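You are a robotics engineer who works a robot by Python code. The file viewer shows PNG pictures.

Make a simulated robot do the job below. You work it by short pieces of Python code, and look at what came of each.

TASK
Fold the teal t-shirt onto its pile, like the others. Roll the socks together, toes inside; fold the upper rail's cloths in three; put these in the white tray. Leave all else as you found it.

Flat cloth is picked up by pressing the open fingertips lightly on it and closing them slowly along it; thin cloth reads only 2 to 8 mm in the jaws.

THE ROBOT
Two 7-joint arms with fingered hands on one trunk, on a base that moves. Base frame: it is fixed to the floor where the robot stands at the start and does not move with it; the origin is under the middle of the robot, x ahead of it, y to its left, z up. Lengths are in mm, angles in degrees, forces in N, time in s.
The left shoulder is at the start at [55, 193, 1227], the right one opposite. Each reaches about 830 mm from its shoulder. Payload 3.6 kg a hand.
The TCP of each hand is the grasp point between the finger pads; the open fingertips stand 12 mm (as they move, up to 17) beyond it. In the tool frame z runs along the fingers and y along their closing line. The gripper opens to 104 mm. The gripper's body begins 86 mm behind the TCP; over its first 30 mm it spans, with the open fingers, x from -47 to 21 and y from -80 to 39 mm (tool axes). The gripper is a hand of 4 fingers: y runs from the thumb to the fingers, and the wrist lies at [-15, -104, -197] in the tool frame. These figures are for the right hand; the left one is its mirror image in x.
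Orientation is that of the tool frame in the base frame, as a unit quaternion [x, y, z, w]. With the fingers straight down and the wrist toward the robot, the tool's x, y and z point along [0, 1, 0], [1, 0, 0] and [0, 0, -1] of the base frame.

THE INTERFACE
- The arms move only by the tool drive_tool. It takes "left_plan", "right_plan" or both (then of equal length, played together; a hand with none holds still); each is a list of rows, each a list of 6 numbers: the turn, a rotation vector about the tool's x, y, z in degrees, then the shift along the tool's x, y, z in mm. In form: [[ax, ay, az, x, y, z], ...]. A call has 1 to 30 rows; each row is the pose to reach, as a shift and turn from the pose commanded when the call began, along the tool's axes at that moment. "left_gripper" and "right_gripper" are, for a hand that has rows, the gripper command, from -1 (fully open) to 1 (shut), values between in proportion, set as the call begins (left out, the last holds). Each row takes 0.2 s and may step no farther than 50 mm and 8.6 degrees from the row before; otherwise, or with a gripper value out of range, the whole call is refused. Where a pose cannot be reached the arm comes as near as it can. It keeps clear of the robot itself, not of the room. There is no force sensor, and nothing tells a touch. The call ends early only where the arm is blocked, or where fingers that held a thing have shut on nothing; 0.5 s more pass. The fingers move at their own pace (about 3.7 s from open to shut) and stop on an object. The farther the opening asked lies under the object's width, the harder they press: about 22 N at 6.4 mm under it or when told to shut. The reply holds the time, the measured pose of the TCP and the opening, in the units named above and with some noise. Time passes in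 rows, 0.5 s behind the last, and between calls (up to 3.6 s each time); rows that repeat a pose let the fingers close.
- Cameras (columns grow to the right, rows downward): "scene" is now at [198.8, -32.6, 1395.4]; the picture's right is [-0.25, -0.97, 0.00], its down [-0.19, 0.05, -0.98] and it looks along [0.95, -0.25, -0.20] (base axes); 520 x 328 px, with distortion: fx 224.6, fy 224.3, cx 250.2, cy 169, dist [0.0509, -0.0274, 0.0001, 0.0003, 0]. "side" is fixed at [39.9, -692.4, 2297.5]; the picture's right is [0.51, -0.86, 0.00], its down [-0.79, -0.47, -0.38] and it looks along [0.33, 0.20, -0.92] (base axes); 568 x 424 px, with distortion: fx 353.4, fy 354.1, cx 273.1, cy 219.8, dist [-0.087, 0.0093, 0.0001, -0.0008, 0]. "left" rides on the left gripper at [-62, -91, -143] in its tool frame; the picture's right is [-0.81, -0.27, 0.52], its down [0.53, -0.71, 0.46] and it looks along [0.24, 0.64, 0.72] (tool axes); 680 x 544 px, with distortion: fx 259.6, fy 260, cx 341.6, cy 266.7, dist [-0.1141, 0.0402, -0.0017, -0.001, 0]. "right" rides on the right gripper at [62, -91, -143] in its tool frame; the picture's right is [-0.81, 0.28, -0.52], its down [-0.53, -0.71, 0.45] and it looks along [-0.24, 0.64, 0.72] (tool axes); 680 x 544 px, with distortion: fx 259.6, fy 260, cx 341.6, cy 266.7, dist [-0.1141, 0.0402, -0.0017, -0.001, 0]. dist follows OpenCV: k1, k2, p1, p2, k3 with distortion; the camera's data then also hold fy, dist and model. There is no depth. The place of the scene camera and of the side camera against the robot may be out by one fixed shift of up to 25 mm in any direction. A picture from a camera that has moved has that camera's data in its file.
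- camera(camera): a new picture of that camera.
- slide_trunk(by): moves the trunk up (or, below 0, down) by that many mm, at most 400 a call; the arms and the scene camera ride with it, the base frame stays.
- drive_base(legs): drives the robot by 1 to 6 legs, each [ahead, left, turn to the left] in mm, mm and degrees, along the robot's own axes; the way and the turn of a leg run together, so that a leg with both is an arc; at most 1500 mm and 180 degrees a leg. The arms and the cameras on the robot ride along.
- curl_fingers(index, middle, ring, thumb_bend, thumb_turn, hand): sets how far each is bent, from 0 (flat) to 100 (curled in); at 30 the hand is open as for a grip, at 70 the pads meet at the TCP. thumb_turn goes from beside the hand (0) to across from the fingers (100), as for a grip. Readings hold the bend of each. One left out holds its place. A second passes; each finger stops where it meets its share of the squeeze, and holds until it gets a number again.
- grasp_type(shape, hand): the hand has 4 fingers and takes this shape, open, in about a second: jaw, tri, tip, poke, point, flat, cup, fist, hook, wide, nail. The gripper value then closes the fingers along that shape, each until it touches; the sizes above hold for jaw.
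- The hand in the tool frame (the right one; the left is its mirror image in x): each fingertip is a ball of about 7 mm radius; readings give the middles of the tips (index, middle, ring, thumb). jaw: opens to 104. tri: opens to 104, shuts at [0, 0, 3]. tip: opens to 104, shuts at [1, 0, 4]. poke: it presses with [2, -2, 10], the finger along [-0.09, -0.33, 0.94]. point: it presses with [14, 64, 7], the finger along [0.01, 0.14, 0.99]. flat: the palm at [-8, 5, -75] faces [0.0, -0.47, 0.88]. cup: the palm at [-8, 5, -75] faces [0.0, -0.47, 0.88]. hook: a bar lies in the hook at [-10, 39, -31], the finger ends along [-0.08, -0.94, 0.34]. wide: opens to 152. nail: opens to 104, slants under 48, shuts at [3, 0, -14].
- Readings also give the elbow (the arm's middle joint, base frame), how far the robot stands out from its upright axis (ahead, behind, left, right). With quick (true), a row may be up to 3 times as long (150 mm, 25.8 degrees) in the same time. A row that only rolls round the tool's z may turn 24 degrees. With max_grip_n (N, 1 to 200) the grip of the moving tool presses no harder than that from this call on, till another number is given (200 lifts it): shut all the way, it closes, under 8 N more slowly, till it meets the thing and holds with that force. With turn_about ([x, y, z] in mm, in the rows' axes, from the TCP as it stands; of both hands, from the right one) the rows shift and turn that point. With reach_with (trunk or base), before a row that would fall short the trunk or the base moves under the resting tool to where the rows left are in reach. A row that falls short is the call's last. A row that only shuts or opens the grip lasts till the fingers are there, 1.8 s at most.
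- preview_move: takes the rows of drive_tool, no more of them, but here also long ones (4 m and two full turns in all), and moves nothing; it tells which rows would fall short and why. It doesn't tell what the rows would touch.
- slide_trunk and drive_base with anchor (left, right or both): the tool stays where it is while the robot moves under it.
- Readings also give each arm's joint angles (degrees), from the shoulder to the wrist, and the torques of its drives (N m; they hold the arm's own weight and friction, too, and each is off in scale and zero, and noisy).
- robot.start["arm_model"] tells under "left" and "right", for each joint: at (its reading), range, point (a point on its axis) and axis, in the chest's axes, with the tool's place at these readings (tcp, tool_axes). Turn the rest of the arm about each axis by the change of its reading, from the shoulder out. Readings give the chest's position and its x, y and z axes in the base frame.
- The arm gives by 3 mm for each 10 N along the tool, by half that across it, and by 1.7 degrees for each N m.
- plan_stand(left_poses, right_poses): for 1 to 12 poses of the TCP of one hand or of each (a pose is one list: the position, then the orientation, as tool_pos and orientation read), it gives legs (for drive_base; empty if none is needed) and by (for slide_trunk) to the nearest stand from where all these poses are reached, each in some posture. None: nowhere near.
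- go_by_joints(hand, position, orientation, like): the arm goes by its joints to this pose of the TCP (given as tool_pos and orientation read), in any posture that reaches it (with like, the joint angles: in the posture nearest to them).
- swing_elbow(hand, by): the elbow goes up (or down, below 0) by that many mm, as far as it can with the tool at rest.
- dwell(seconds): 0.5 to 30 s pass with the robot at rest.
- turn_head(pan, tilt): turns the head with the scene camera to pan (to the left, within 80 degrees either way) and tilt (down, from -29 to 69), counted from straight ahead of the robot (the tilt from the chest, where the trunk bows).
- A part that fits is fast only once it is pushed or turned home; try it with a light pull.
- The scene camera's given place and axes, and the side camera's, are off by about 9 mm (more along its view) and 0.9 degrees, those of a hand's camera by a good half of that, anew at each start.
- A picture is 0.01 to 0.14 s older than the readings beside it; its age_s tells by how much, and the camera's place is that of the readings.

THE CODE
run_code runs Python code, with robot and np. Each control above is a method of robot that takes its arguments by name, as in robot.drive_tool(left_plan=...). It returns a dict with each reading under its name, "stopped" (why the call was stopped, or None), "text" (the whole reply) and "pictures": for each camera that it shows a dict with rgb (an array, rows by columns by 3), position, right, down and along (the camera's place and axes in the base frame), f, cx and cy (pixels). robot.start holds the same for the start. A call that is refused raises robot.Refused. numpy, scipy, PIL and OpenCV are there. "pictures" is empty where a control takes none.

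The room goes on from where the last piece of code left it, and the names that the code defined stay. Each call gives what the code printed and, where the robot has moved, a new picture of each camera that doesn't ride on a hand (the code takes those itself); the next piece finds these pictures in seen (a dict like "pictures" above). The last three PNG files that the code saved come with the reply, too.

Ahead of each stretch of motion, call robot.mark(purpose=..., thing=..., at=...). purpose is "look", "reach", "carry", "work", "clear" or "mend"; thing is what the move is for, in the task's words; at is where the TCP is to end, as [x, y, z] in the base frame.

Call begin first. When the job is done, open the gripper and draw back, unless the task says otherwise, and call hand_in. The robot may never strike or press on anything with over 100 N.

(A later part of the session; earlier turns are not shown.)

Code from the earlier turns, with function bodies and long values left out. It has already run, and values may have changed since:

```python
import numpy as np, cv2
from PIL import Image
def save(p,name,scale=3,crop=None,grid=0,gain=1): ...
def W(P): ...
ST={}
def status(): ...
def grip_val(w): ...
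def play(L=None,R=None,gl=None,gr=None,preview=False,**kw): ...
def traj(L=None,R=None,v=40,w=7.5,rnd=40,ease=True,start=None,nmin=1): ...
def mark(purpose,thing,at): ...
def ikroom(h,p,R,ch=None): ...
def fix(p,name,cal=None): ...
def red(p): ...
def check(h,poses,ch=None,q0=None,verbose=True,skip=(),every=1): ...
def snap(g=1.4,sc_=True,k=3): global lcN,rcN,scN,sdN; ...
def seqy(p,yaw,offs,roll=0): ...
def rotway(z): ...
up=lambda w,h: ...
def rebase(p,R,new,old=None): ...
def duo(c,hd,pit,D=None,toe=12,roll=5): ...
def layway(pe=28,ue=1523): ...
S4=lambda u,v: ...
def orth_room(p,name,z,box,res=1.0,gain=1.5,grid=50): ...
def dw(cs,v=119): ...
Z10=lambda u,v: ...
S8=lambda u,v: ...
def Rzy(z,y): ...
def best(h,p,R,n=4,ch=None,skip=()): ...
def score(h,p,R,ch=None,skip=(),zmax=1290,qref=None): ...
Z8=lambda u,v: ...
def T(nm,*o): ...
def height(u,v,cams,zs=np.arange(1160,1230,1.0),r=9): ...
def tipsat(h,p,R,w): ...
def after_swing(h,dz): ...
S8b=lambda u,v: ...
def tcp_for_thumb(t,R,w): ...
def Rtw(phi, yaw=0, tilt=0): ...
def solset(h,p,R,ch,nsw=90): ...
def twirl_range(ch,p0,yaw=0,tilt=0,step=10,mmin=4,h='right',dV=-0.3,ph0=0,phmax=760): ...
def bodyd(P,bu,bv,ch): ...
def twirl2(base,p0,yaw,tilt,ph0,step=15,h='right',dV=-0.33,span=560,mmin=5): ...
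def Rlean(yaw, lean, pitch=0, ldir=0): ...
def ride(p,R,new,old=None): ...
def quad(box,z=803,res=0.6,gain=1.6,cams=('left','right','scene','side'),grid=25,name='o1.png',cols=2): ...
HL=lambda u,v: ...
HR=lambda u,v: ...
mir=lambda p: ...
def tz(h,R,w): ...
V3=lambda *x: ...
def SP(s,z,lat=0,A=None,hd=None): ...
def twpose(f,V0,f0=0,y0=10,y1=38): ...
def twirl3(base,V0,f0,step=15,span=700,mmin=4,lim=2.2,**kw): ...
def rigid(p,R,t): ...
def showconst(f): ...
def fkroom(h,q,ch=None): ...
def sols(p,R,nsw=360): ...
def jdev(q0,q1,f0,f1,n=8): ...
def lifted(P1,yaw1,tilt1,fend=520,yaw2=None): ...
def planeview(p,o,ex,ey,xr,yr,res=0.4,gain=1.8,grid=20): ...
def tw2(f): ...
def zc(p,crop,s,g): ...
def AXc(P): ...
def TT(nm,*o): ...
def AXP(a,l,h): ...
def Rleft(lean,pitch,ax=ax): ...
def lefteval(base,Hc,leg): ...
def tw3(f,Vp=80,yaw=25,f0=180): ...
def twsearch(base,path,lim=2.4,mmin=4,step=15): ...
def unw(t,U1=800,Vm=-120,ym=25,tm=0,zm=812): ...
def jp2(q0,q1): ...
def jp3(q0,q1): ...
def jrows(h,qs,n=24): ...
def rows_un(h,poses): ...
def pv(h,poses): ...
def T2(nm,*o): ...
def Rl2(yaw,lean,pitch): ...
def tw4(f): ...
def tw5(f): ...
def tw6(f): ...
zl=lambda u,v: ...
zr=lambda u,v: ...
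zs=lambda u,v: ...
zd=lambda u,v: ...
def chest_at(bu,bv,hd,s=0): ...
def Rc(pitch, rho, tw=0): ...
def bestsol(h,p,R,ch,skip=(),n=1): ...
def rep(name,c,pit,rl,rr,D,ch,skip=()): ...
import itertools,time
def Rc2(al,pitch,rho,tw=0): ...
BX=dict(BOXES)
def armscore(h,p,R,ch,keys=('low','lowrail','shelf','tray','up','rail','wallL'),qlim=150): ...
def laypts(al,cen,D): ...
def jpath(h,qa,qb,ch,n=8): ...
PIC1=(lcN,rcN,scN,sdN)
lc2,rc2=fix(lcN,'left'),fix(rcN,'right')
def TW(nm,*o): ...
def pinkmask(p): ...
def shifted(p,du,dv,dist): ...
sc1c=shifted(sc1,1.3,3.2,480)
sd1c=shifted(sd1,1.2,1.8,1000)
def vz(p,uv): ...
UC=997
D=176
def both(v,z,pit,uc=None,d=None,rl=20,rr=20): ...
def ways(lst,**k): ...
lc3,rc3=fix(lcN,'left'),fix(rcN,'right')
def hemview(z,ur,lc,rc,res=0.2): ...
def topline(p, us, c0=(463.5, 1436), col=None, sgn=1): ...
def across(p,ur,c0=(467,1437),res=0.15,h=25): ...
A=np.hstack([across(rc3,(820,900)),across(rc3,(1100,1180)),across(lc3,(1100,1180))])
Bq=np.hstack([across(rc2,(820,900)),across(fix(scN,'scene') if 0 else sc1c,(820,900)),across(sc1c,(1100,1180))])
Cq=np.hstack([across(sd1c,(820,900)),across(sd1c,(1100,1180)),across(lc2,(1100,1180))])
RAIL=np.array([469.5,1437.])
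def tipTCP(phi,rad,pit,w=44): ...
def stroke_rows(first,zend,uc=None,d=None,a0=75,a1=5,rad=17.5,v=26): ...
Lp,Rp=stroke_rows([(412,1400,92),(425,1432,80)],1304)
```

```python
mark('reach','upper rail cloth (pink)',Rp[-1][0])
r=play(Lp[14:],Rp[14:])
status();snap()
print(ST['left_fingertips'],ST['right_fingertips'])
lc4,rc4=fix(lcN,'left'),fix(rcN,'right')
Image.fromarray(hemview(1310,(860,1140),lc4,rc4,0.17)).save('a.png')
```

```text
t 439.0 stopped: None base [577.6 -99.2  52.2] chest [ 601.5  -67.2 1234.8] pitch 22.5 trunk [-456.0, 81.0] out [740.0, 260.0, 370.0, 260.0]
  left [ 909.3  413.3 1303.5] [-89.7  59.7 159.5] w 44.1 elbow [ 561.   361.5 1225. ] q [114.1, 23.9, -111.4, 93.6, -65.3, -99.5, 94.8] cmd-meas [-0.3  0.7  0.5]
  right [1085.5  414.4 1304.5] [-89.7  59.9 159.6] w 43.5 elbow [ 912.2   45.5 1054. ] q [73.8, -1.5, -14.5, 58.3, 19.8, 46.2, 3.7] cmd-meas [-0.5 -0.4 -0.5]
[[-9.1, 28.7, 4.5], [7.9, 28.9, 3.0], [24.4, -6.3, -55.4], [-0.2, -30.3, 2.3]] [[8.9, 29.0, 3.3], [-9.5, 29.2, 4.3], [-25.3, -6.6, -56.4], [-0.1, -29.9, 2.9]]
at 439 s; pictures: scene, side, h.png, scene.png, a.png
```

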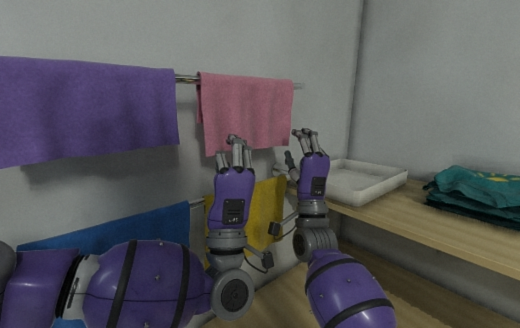

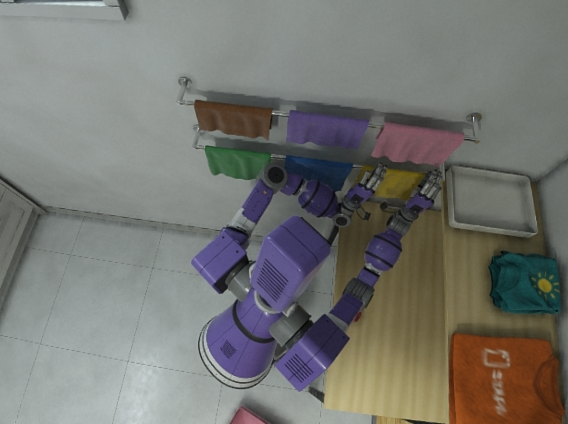

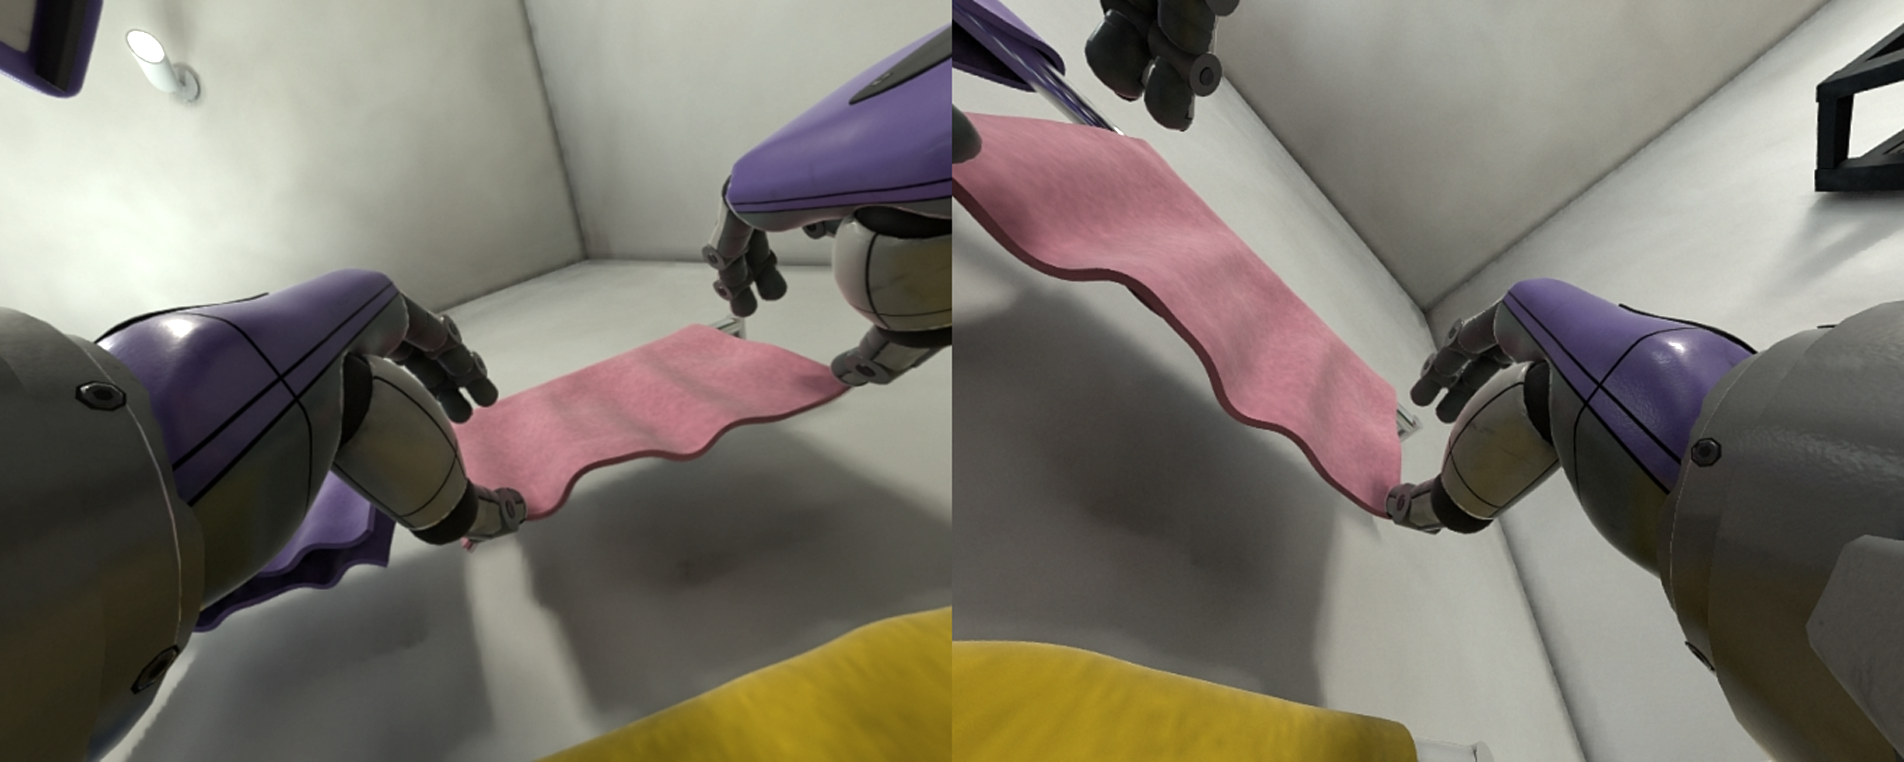

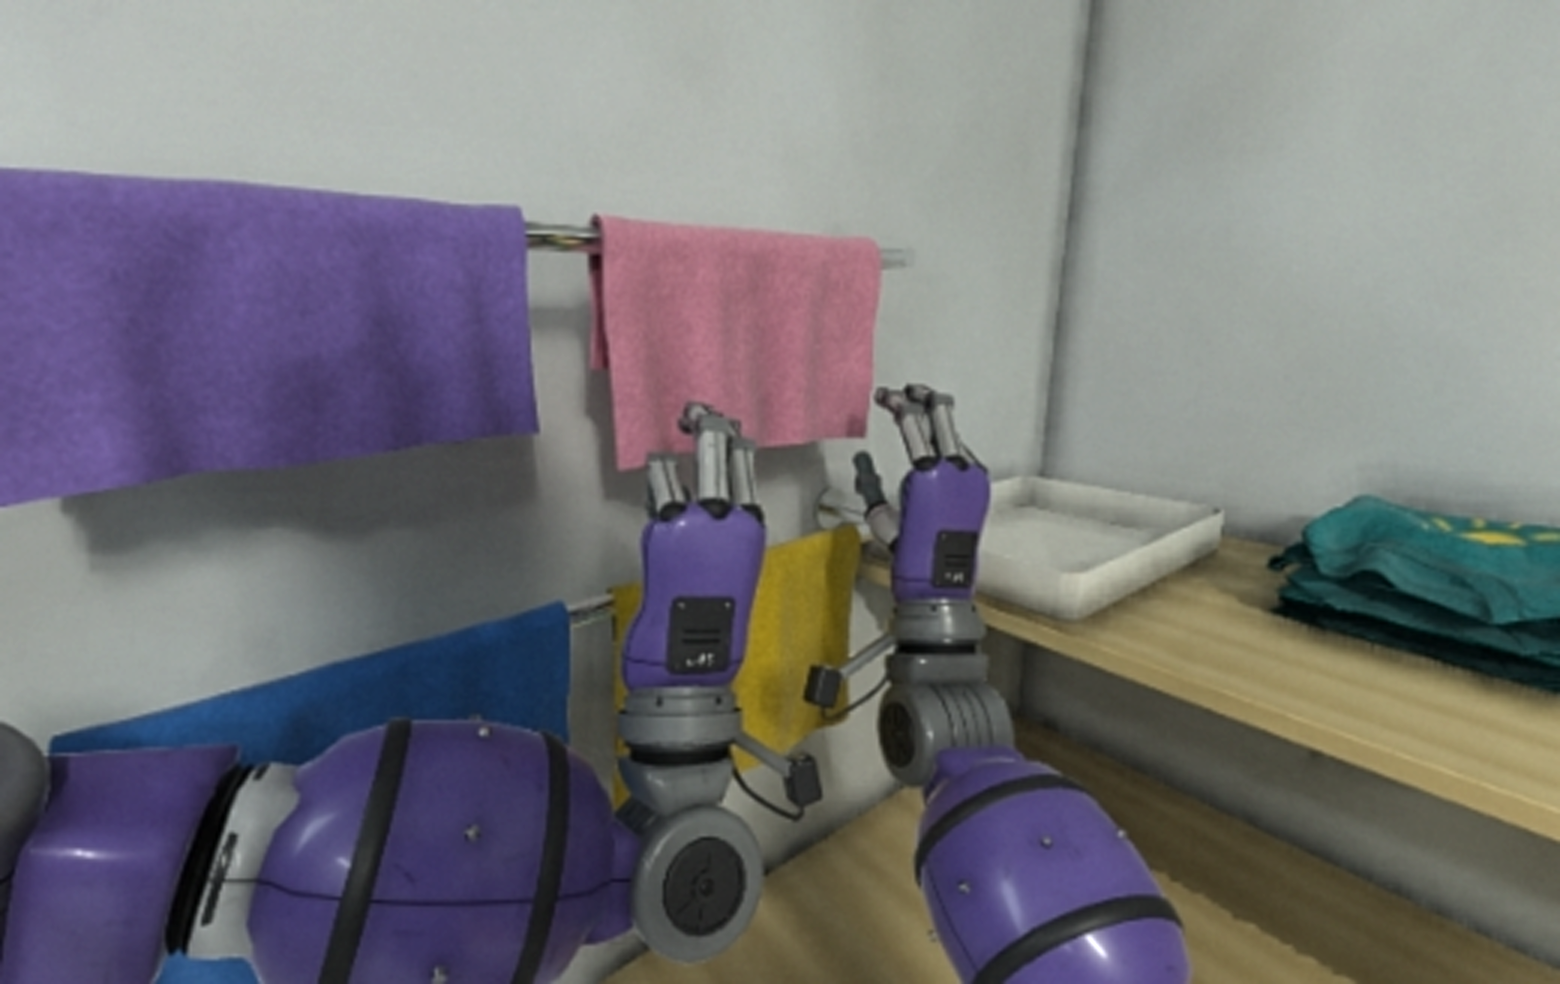

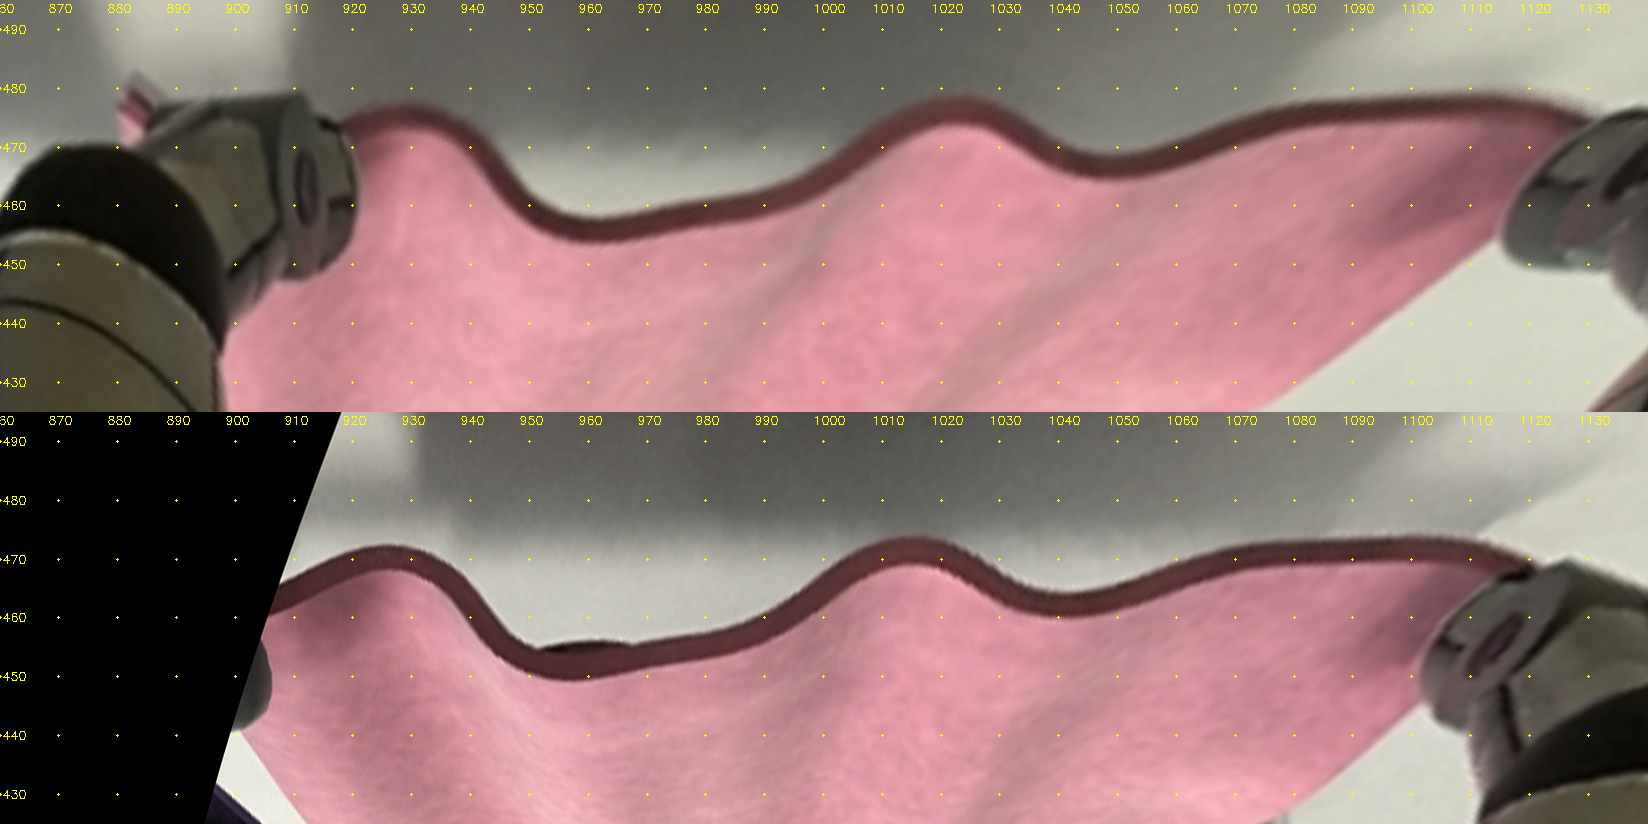

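```python
Lp,Rp=traj(*ways([(435,1310,120),(457,1312,120),(457,1336,120)]),v=[14,13,9],rnd=6)
print(len(Lp),pv('left',Lp),pv('right',Rp))
mark('reach','upper rail cloth (pink)',Rp[-1][0])
r=play(Lp,Rp,gl=grip_val(56),gr=grip_val(56))
status();snap()
Image.fromarray(np.hstack([zc(lcN,(300,250,460,410),5,1.8),zc(lcN,(520,170,680,330),5,1.8),zc(rcN,(240,270,400,430),5,1.8)])).save('z.png')
```

```text
7 ok ok
t 441.3 stopped: None base [577.5 -99.1  52.2] chest [ 601.2  -67.3 1235.2] pitch 22.4 trunk [-456.0, 81.0] out [780.0, 260.0, 380.0, 260.0]
  left [ 909.1  457.1 1335.9] [-89.8  59.8 159.6] w 53.8 elbow [ 549.6  365.2 1239. ] q [116.5, 26.1, -109.3, 88.0, -63.0, -93.0, 101.1] cmd-meas [-0.1 -0.1  0.1]
  right [1085.2  457.2 1335.5] [-89.6  60.  159.5] w 54.2 elbow [ 928.1   75.7 1121. ] q [87.8, -1.4, -28.4, 39.6, 36.4, 54.3, -1.2] cmd-meas [-0.2 -0.2  0.5]
at 441 s; pictures: scene, side, h.png, scene.png
```

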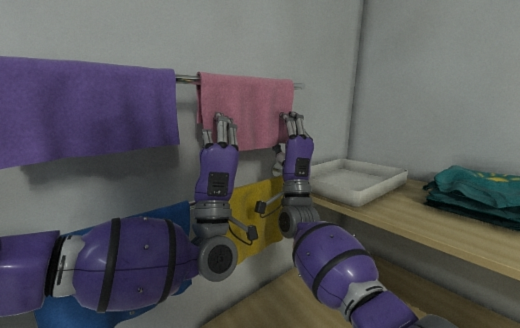

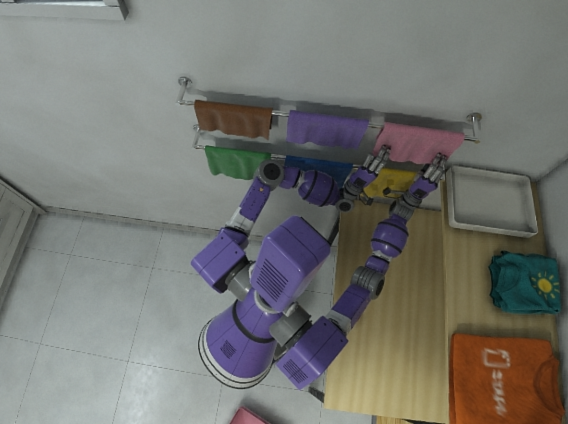

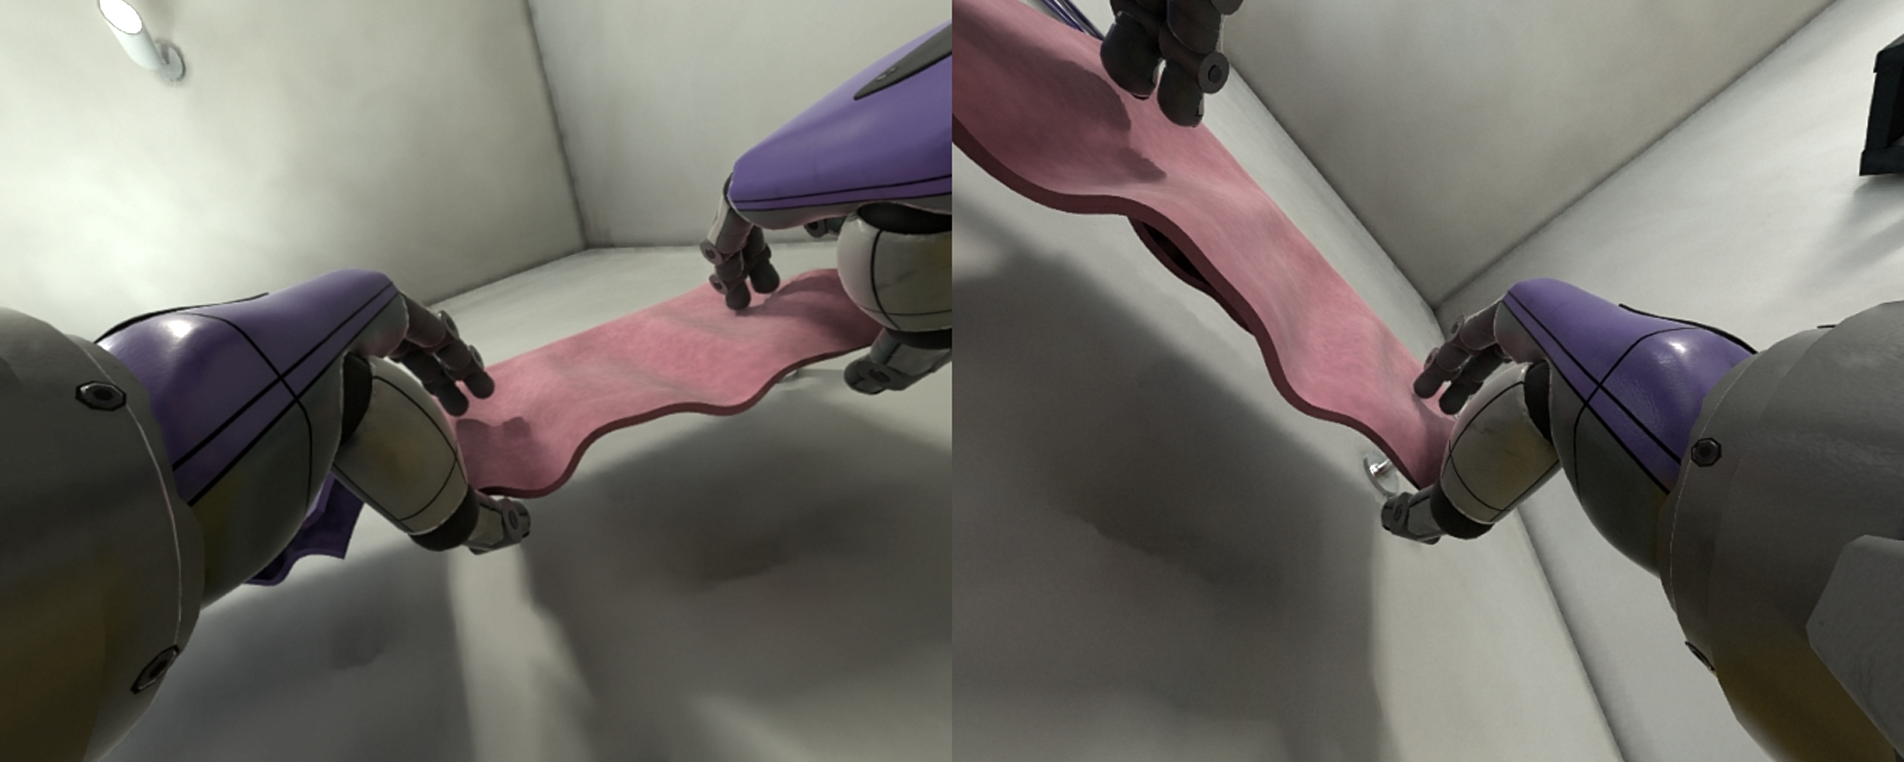

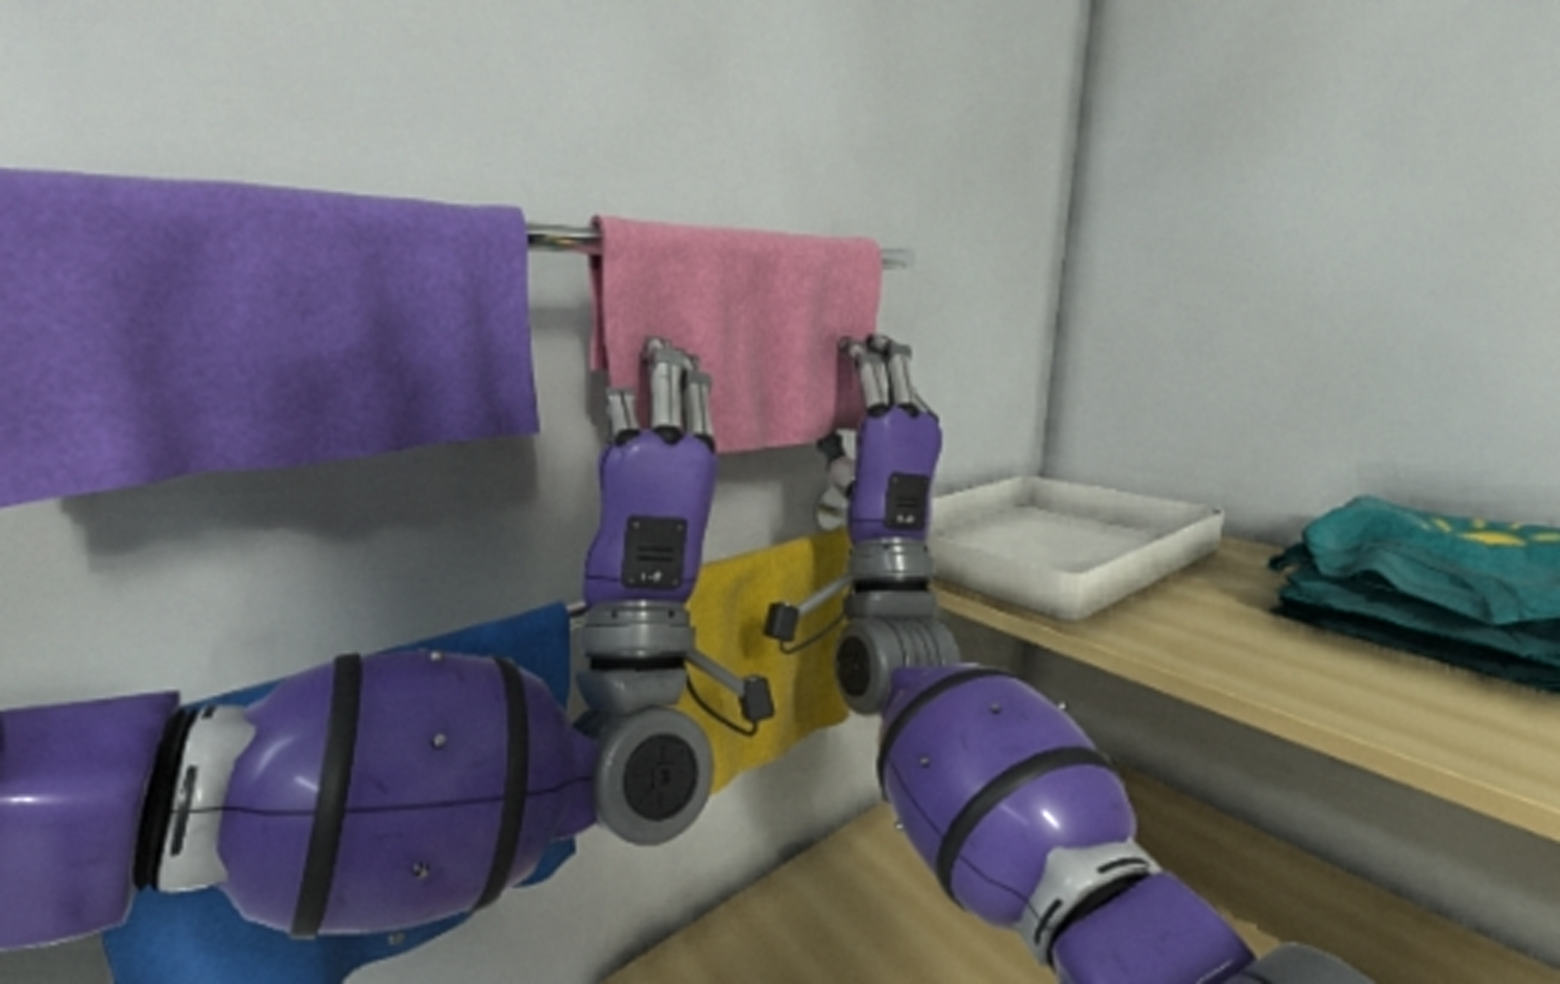

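```python
def pinch_rows(v0,z0,uc=None,d=None):
    return ways([(v0+6*t,z0-14*max(0,t-.15)/.85,120) for t in np.linspace(.1,1,10)]+[(v0+6,z0-14,120)],uc=uc,d=d)
Lp,Rp=pinch_rows(457,1336)
r=play(Lp,Rp,gl=1,gr=1,max_grip_n=12)
status();snap()
print(ST['left_fingertips'],ST['right_fingertips'])
Image.fromarray(np.hstack([zc(lcN,(300,250,440,390),5,1.8),zc(lcN,(520,170,660,310),5,1.8),zc(rcN,(250,260,390,400),5,1.8)])).save('z.png')
```

```text
t 446.3 stopped: None base [577.5 -99.1  52.2] chest [ 601.3  -67.4 1235.1] pitch 22.4 trunk [-456.0, 81.0] out [770.0, 260.0, 380.0, 260.0]
  left [ 909.4  463.2 1321.9] [-89.8  59.8 159.6] w 0.0 elbow [ 551.4  364.5 1230. ] q [114.8, 25.7, -109.6, 86.0, -64.3, -93.4, 102.6] cmd-meas [-0.4 -0.2  0.1]
  right [1085.   463.2 1321.7] [-89.7  60.1 159.5] w 0.0 elbow [ 926.    80.9 1130. ] q [89.8, -1.8, -33.0, 33.5, 39.9, 59.0, -0.3] cmd-meas [ 0.  -0.2  0.3]
[[-8.3, 3.1, 3.2], [6.9, 1.7, 5.0], [25.6, -4.1, -66.1], [-0.2, -11.8, 3.6]] [[7.4, 3.5, 4.6], [-6.9, 5.1, 5.8], [-24.5, -5.0, -65.4], [-0.1, -9.1, 4.2]]
at 446 s; pictures: scene, side, h.png, scene.png
```

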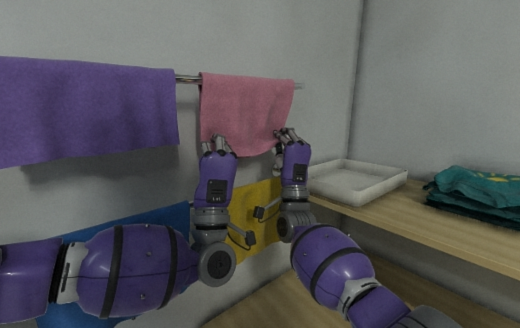

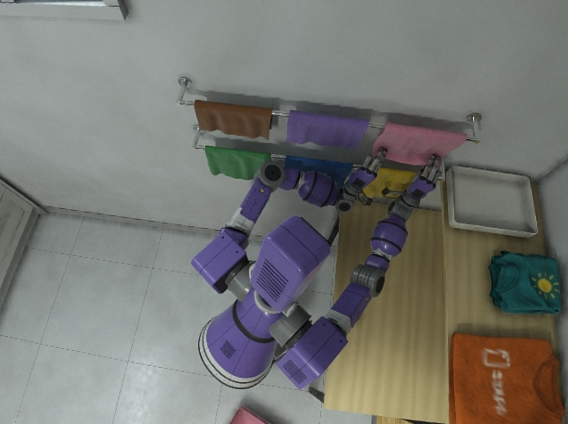

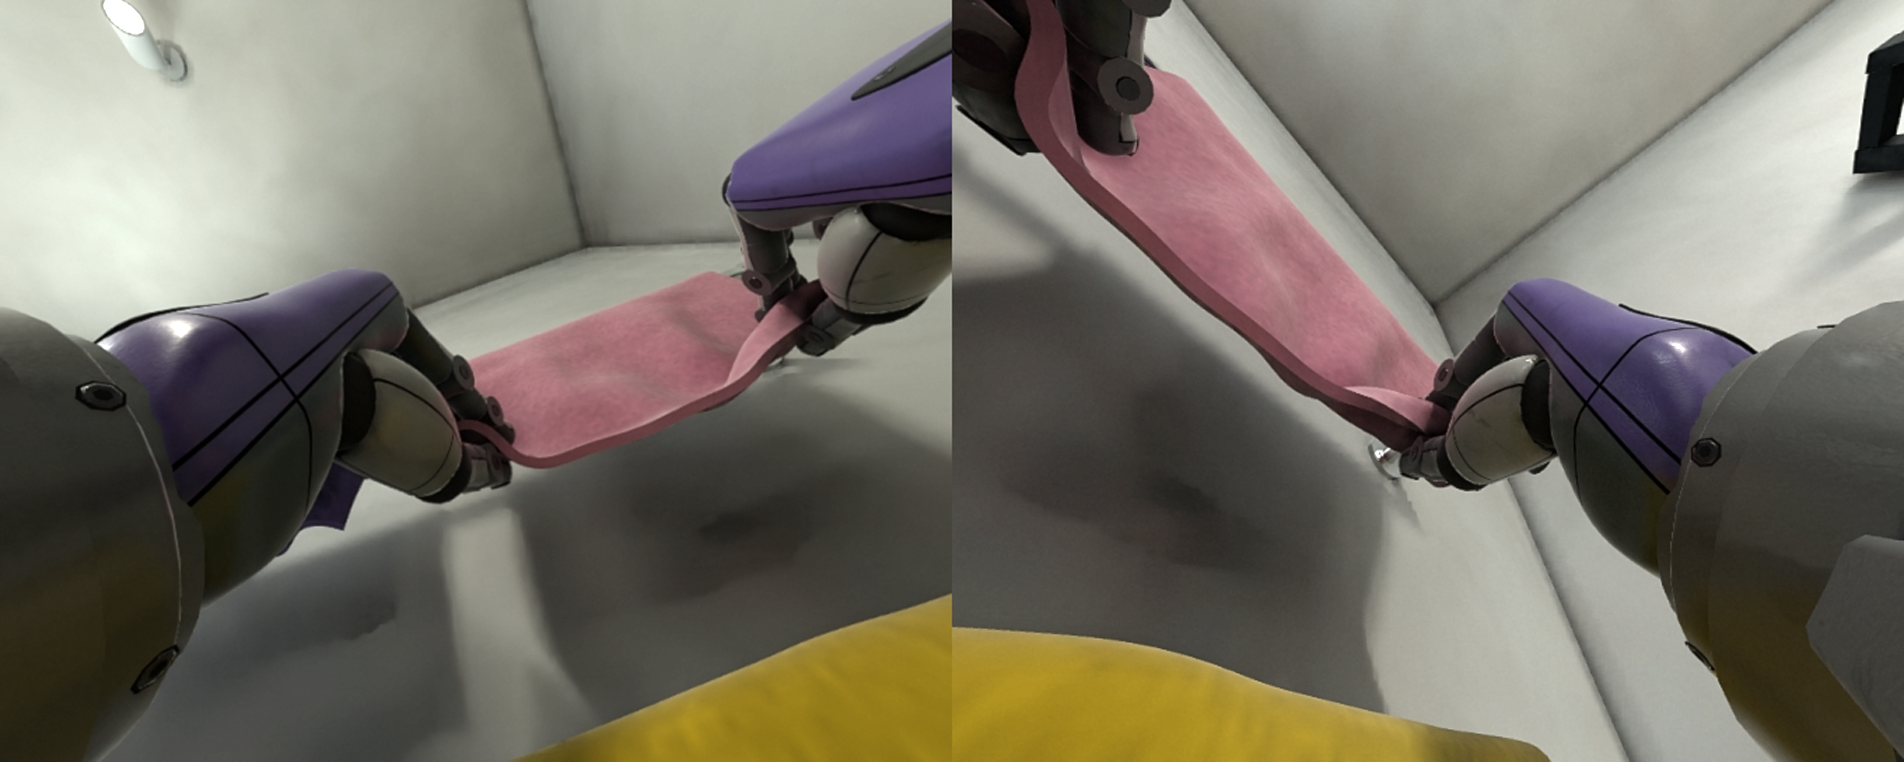

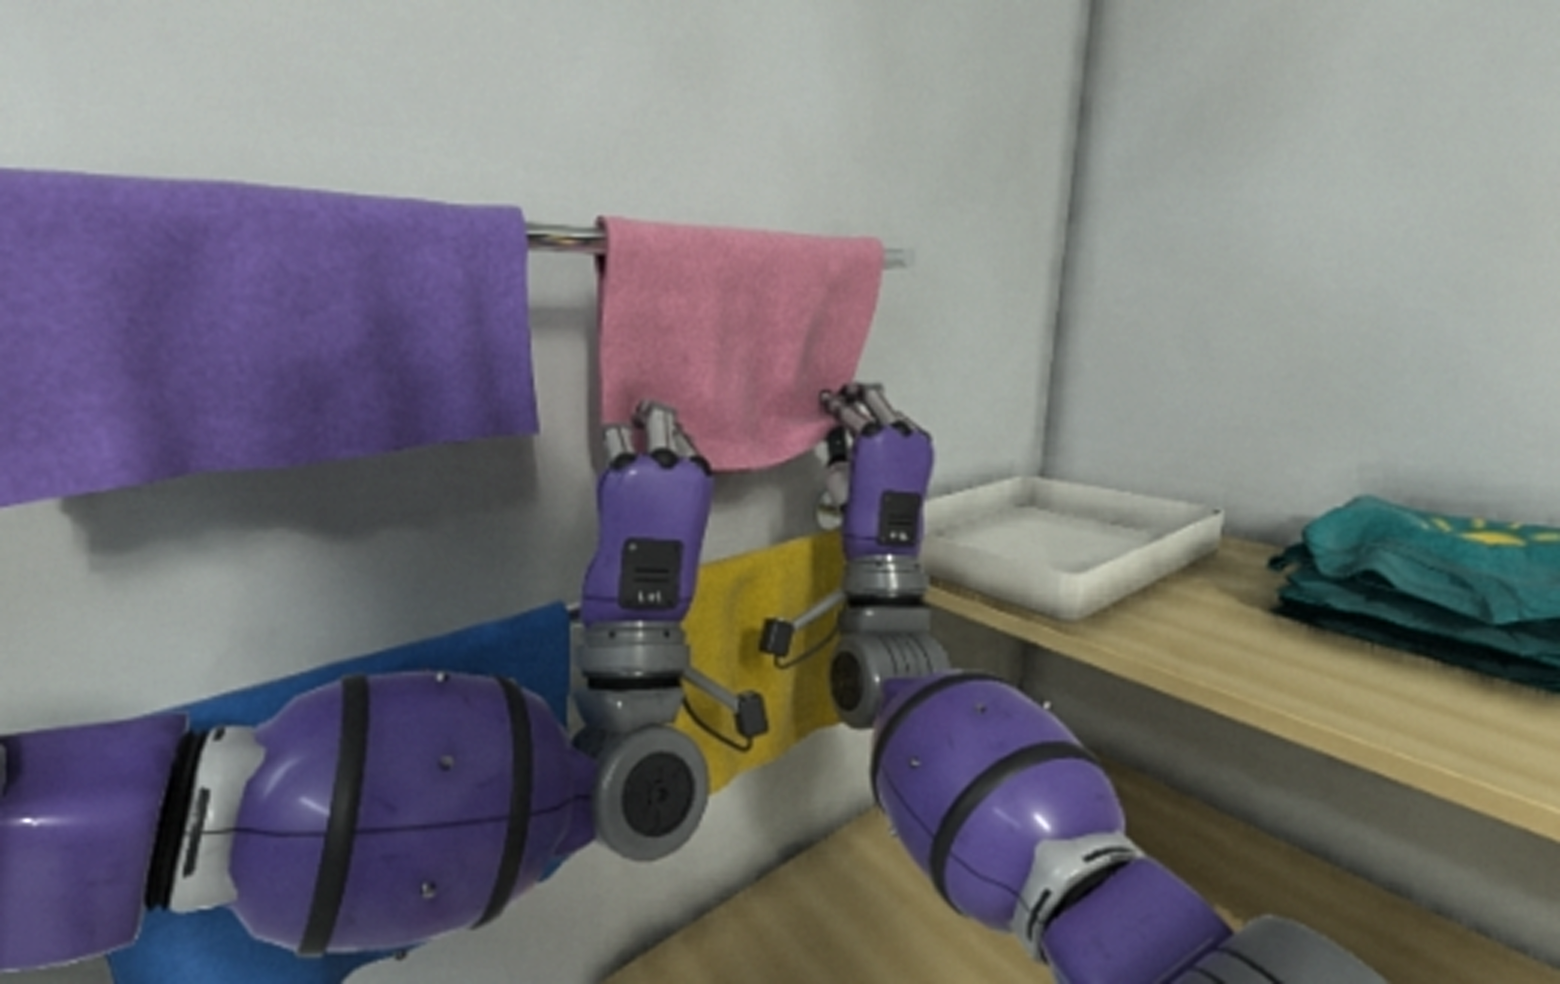

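```python
scq=shifted(fix(PIC1[2],'scene'),1.3,3.2,480);scr=shifted(fix(scN,'scene'),1.3,3.2,480);sdr=shifted(fix(sdN,'side'),1.2,1.8,1000)
save(scN,'a.png',10,crop=(290,145,430,220),grid=10,gain=1.6)
save(sdN,'b.png',10,crop=(430,155,550,250),grid=10,gain=1.3)
```

```text
at 446 s; pictures: a.png, b.png
```

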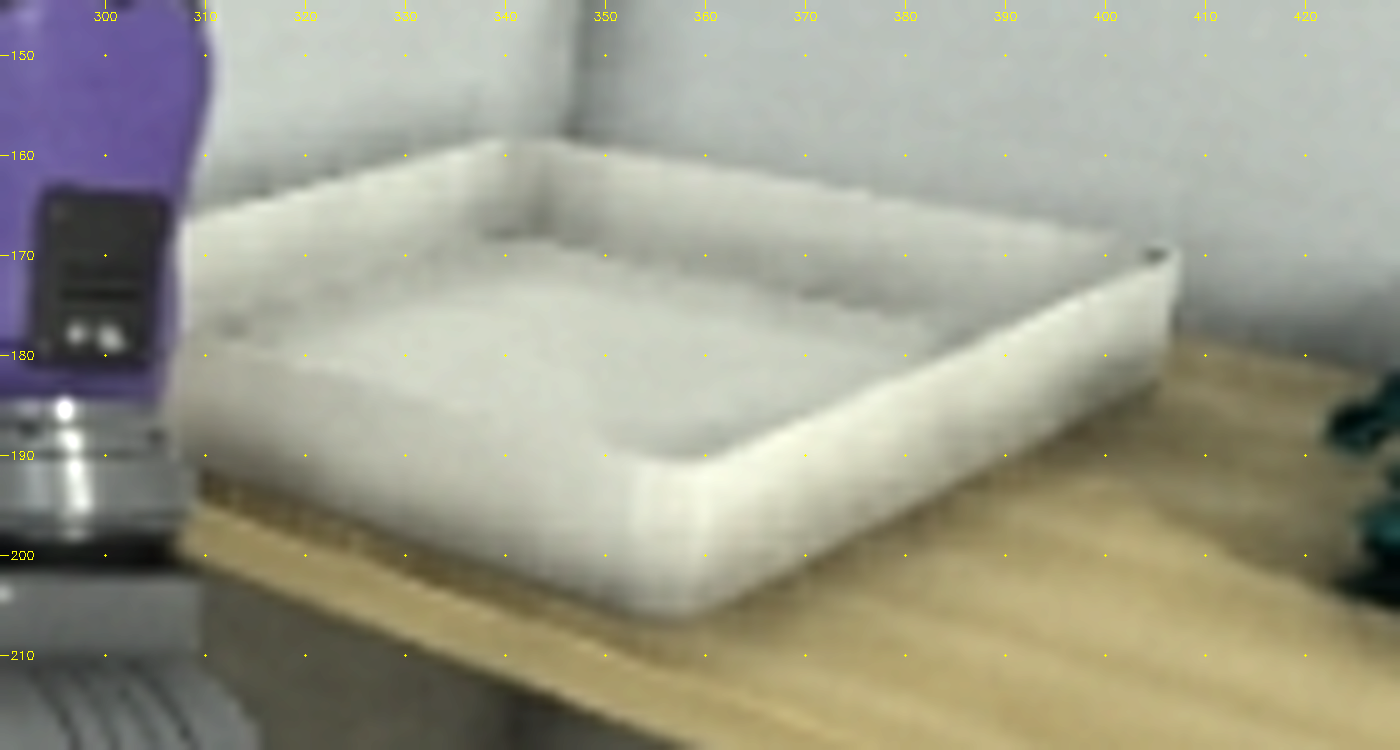

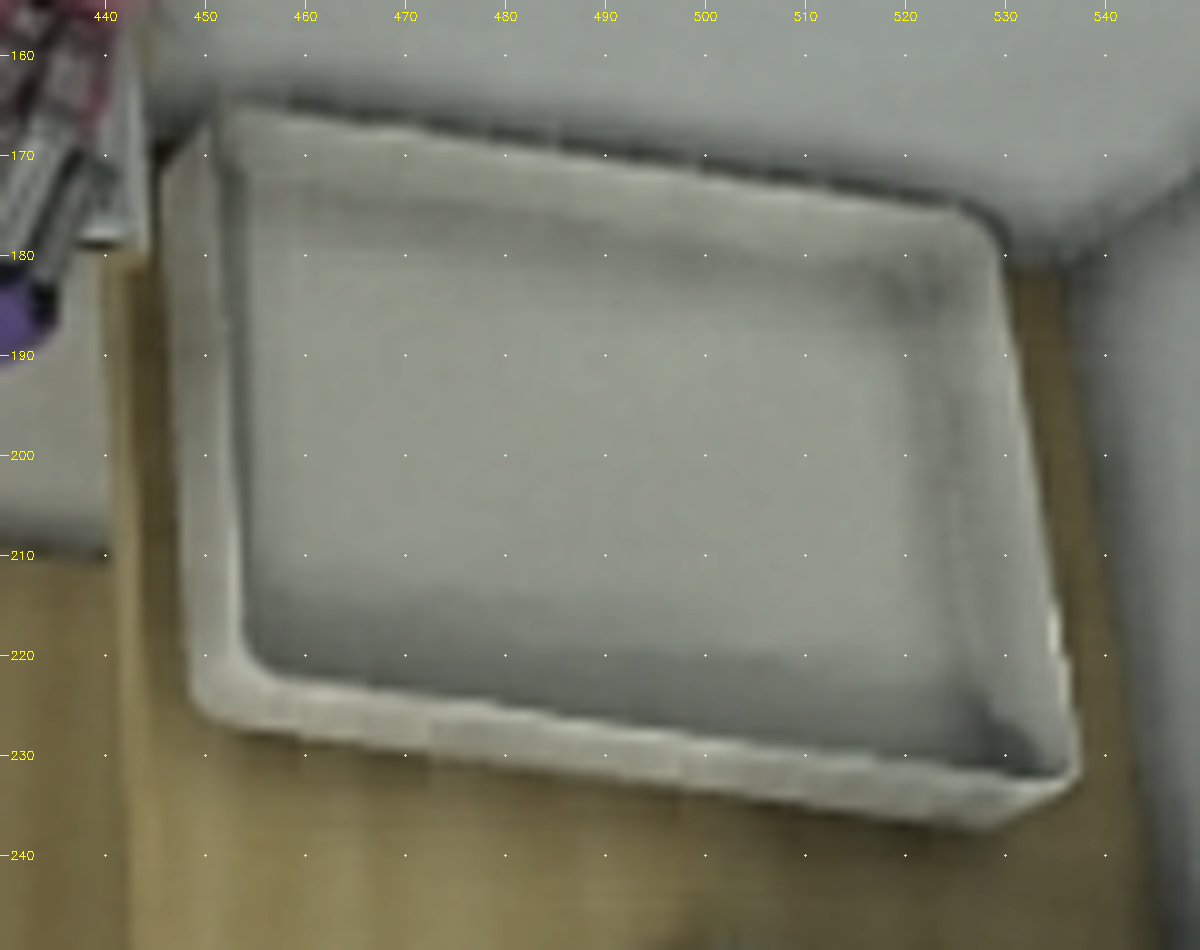

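```python
TW('rim NR',(scr,(358,190.7)),(sdr,(455,221.3)))
TW('rim FR',(scr,(407.5,169.3)),(sdr,(536.5,232)))
TW('rim FL',(scr,(342.5,158.5)),(sdr,(528,177)))
TW('bottom NR',(scr,(356.5,206.5)),(sdr,(449.8,226.3)))
TW('floor FL',(scr,(341.5,168.5)),(sdr,(521,183.5)))
a=planeview(sdr,V3(0,0,1184),V3(1,0,0),V3(0,1,0),(1160,1580),(260,580),0.5,1.4,20)
b=planeview(sdr,V3(0,0,1143),V3(1,0,0),V3(0,1,0),(1160,1580),(260,580),0.5,1.4,20)
Image.fromarray(np.hstack([a,b])).save('a.png')
```

```text
rim NR [1202.8  307.5 1188. ] err [1.7 1.7]
rim FR [1496.2  306.7 1189.3] err [3.5 3.5]
rim FL [1500.5  528.6 1185.8] err [4.1 4.1]
bottom NR [1203.6  306.4 1146.1] err [1.2 1.2]
floor FL [1497.6  524.8 1145.4] err [2. 2.]
at 446 s; pictures: a.png
```

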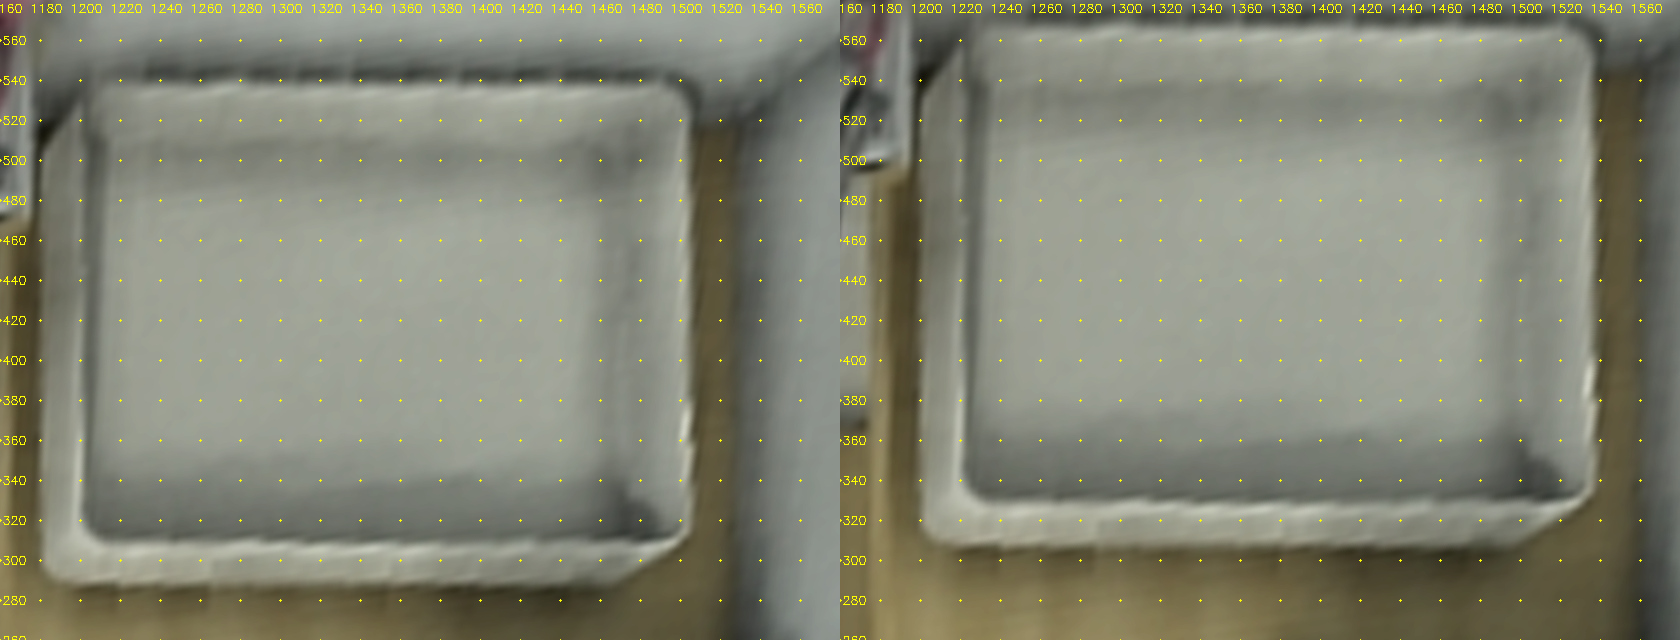

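```python
BX['tray']=([1198,305,1139],[1507,540,1188]);BX['up']=([250,448,1315],[835,490,1452]);BX['rail']=([250,461,1429],[1180,545,1445]);BX['low']=([250,446,1020],[1125,490,1212]);BX['lowrail']=([250,461,1189],[1180,545,1206])
def laypose(al,cen,s,z,pit,rl=20,rr=20,twl=0,twr=0,d=176):
    n=V3(np.sin(np.radians(al)),np.cos(np.radians(al)),0);t=V3(n[1],-n[0],0);c=V3(cen[0],cen[1],z)+n*s
    return (c-t*d/2,Rc2(al,pit,rl,twl)),(c+t*d/2,Rc2(al,pit,rr,twr))
WP=((45,1385,(15,30,45)),(-62,1290,(0,15,30)),(62,1220,(0,15,30)),(-18,1165,(0,12)))
res=[]
for al,cen in((0,(1345,398)),(6,(1346,405)),(12,(1348,414))):
    for bv,hd,tr in itertools.product((0,30,60,90),(32,37,42,47),(-40,0,40)):
        ch=chest_at(729,bv,hd,tr);o=[];mv=0
        for i,h in enumerate(('left','right')):
            o.append([round(max(armscore(h,*laypose(al,cen,s,z,q)[i],ch)[0] for q in ps)) for s,z,ps in WP])
        sol,d=ikroom('left',*laypose(al,cen,62,1220,15)[0],ch);mv=sol[:,8].max() if len(sol) else 0
        res.append((min(min(o[0]),min(o[1])),al,bv,hd,tr,o,round(mv)))
for al in(0,6,12):
    for r_ in sorted([x for x in res if x[1]==al],reverse=True)[:5]: print(r_)
```

```text
(2, 0, 60, 42, 0, [[7, 3, 17, 15], [2, 25, 10, 25]], 392)
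(1, 0, 90, 37, 0, [[11, 8, 17, 18], [1, 25, 10, 25]], 431)
(-50, 0, 90, 47, 40, [[-50, -50, 5, 3], [18, 25, 22, 25]], 365)
(-50, 0, 90, 47, 0, [[-50, -50, 7, 4], [23, 25, 25, 25]], 387)
(-50, 0, 90, 47, -40, [[-50, -50, 6, 4], [16, 25, 25, 25]], 383)
(10, 6, 90, 37, 0, [[16, 15, 15, 16], [10, 25, 17, 25]], 448)
(10, 6, 60, 42, 0, [[13, 10, 17, 17], [10, 25, 16, 25]], 408)
(7, 6, 90, 42, 40, [[10, 7, 13, 13], [16, 25, 16, 25]], 409)
(7, 6, 90, 42, 0, [[10, 7, 13, 14], [22, 25, 25, 25]], 428)
(5, 6, 30, 47, 0, [[7, 5, 14, 13], [10, 25, 15, 25]], 358)
(15, 12, 60, 42, 0, [[17, 16, 15, 16], [17, 25, 20, 25]], 419)
(13, 12, 90, 42, 40, [[13, 13, 13, 13], [23, 25, 20, 25]], 421)
(12, 12, 90, 42, 0, [[14, 13, 12, 13], [25, 25, 25, 25]], 442)
(12, 12, 30, 47, 0, [[12, 12, 16, 16], [16, 25, 19, 25]], 366)
(11, 12, 90, 42, -40, [[14, 11, 12, 13], [21, 25, 25, 25]], 440)
at 446 s; pictures: none, as the robot has not moved
```

```python
TB=(727,60,42);chT=chest_at(*TB,0);CEN=(1345,398);AL=2
def LP(s,z,pit,tw=-6,cen=None,al=None): return laypose(AL if al is None else al,cen or CEN,s,z,pit,22,22,tw,tw,D)
for s,z,ps in((10,1470,(40,50,60)),(45,1385,(25,35,45,55)),(-62,1290,(0,10,20,30)),(62,1220,(0,10,20,30)),(-18,1165,(0,8,16))):
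    print(s,z,[(q,[round(armscore(h,*LP(s,z,q)[i],chT)[0]) for i,h in enumerate(('left','right'))]) for q in ps])
cl,cr=[rebase(*x,TB) for x in LP(10,1470,50)]
Lw,Rw=ways([(408,1378,108),(338,1485,90)]);l,r_=both(300,1555,76,uc=UC+30);Lw+=[l,cl];Rw+=[r_,cr]
Lp,Rp=traj(Lw,Rw,v=[22,28,28,30],w=6,rnd=45)
print(len(Lp),cl[0],cr[0],pv('left',Lp),pv('right',Rp));w_,els=check('left',Lp,every=3,skip=('up',))
```

```text
10 1470 [(40, [3, -60]), (50, [8, 11]), (60, [11, 25])]
45 1385 [(25, [12, -75]), (35, [15, 1]), (45, [16, 19]), (55, [17, 25])]
-62 1290 [(0, [11, 3]), (10, [10, 24]), (20, [9, 25]), (30, [8, 25])]
62 1220 [(0, [16, -94]), (10, [16, -66]), (20, [16, 8]), (30, [16, 25])]
-18 1165 [(0, [16, 16]), (8, [16, 25]), (16, [16, 25])]
17 [1037.3  340.3 1470. ] [1211.5  365.4 1470. ] ok ok
l 0 [ 909.  456. 1330.] [-90.  62. 160.] d 469 q [ 115.   26. -108.   89.  -63.  -93.  100.] el [ 550.  365. 1232.] m 22 clr 25 low 7
l 3 [ 909.  412. 1376.] [-90.  71. 160.] d 423 q [ 120.   25. -101.  102.  -49.  -95.   88.] el [ 555.  362. 1263.] m 20 clr 44 low 5
l 6 [ 909.  366. 1442.] [-90.  83. 160.] d 402 q [128.  20. -90. 108. -30. -99.  77.] el [ 577.  345. 1306.] m 16 clr 85 low 5
l 9 [ 920.  324. 1511.] [ 90.  85. -20.] d 432 q [ 134.    9.  -76.  100.  -13. -103.   68.] el [ 618.  307. 1348.] m 12 clr 141 low 5
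l 12 [ 968.  312. 1530.] [ 91.  68. -21.] d 507 q [ 135.   -7.  -63.   77.   -8. -103.   64.] el [ 679.  248. 1357.] m 12 clr 191 low 5
l 15 [1027.  336. 1479.] [ 92.  53. -22.] d 564 q [139. -15. -68.  53.   8. -97.  76.] el [ 702.  204. 1369.] m 8 clr 218 wallL 4
at 446 s; pictures: scene, side
```

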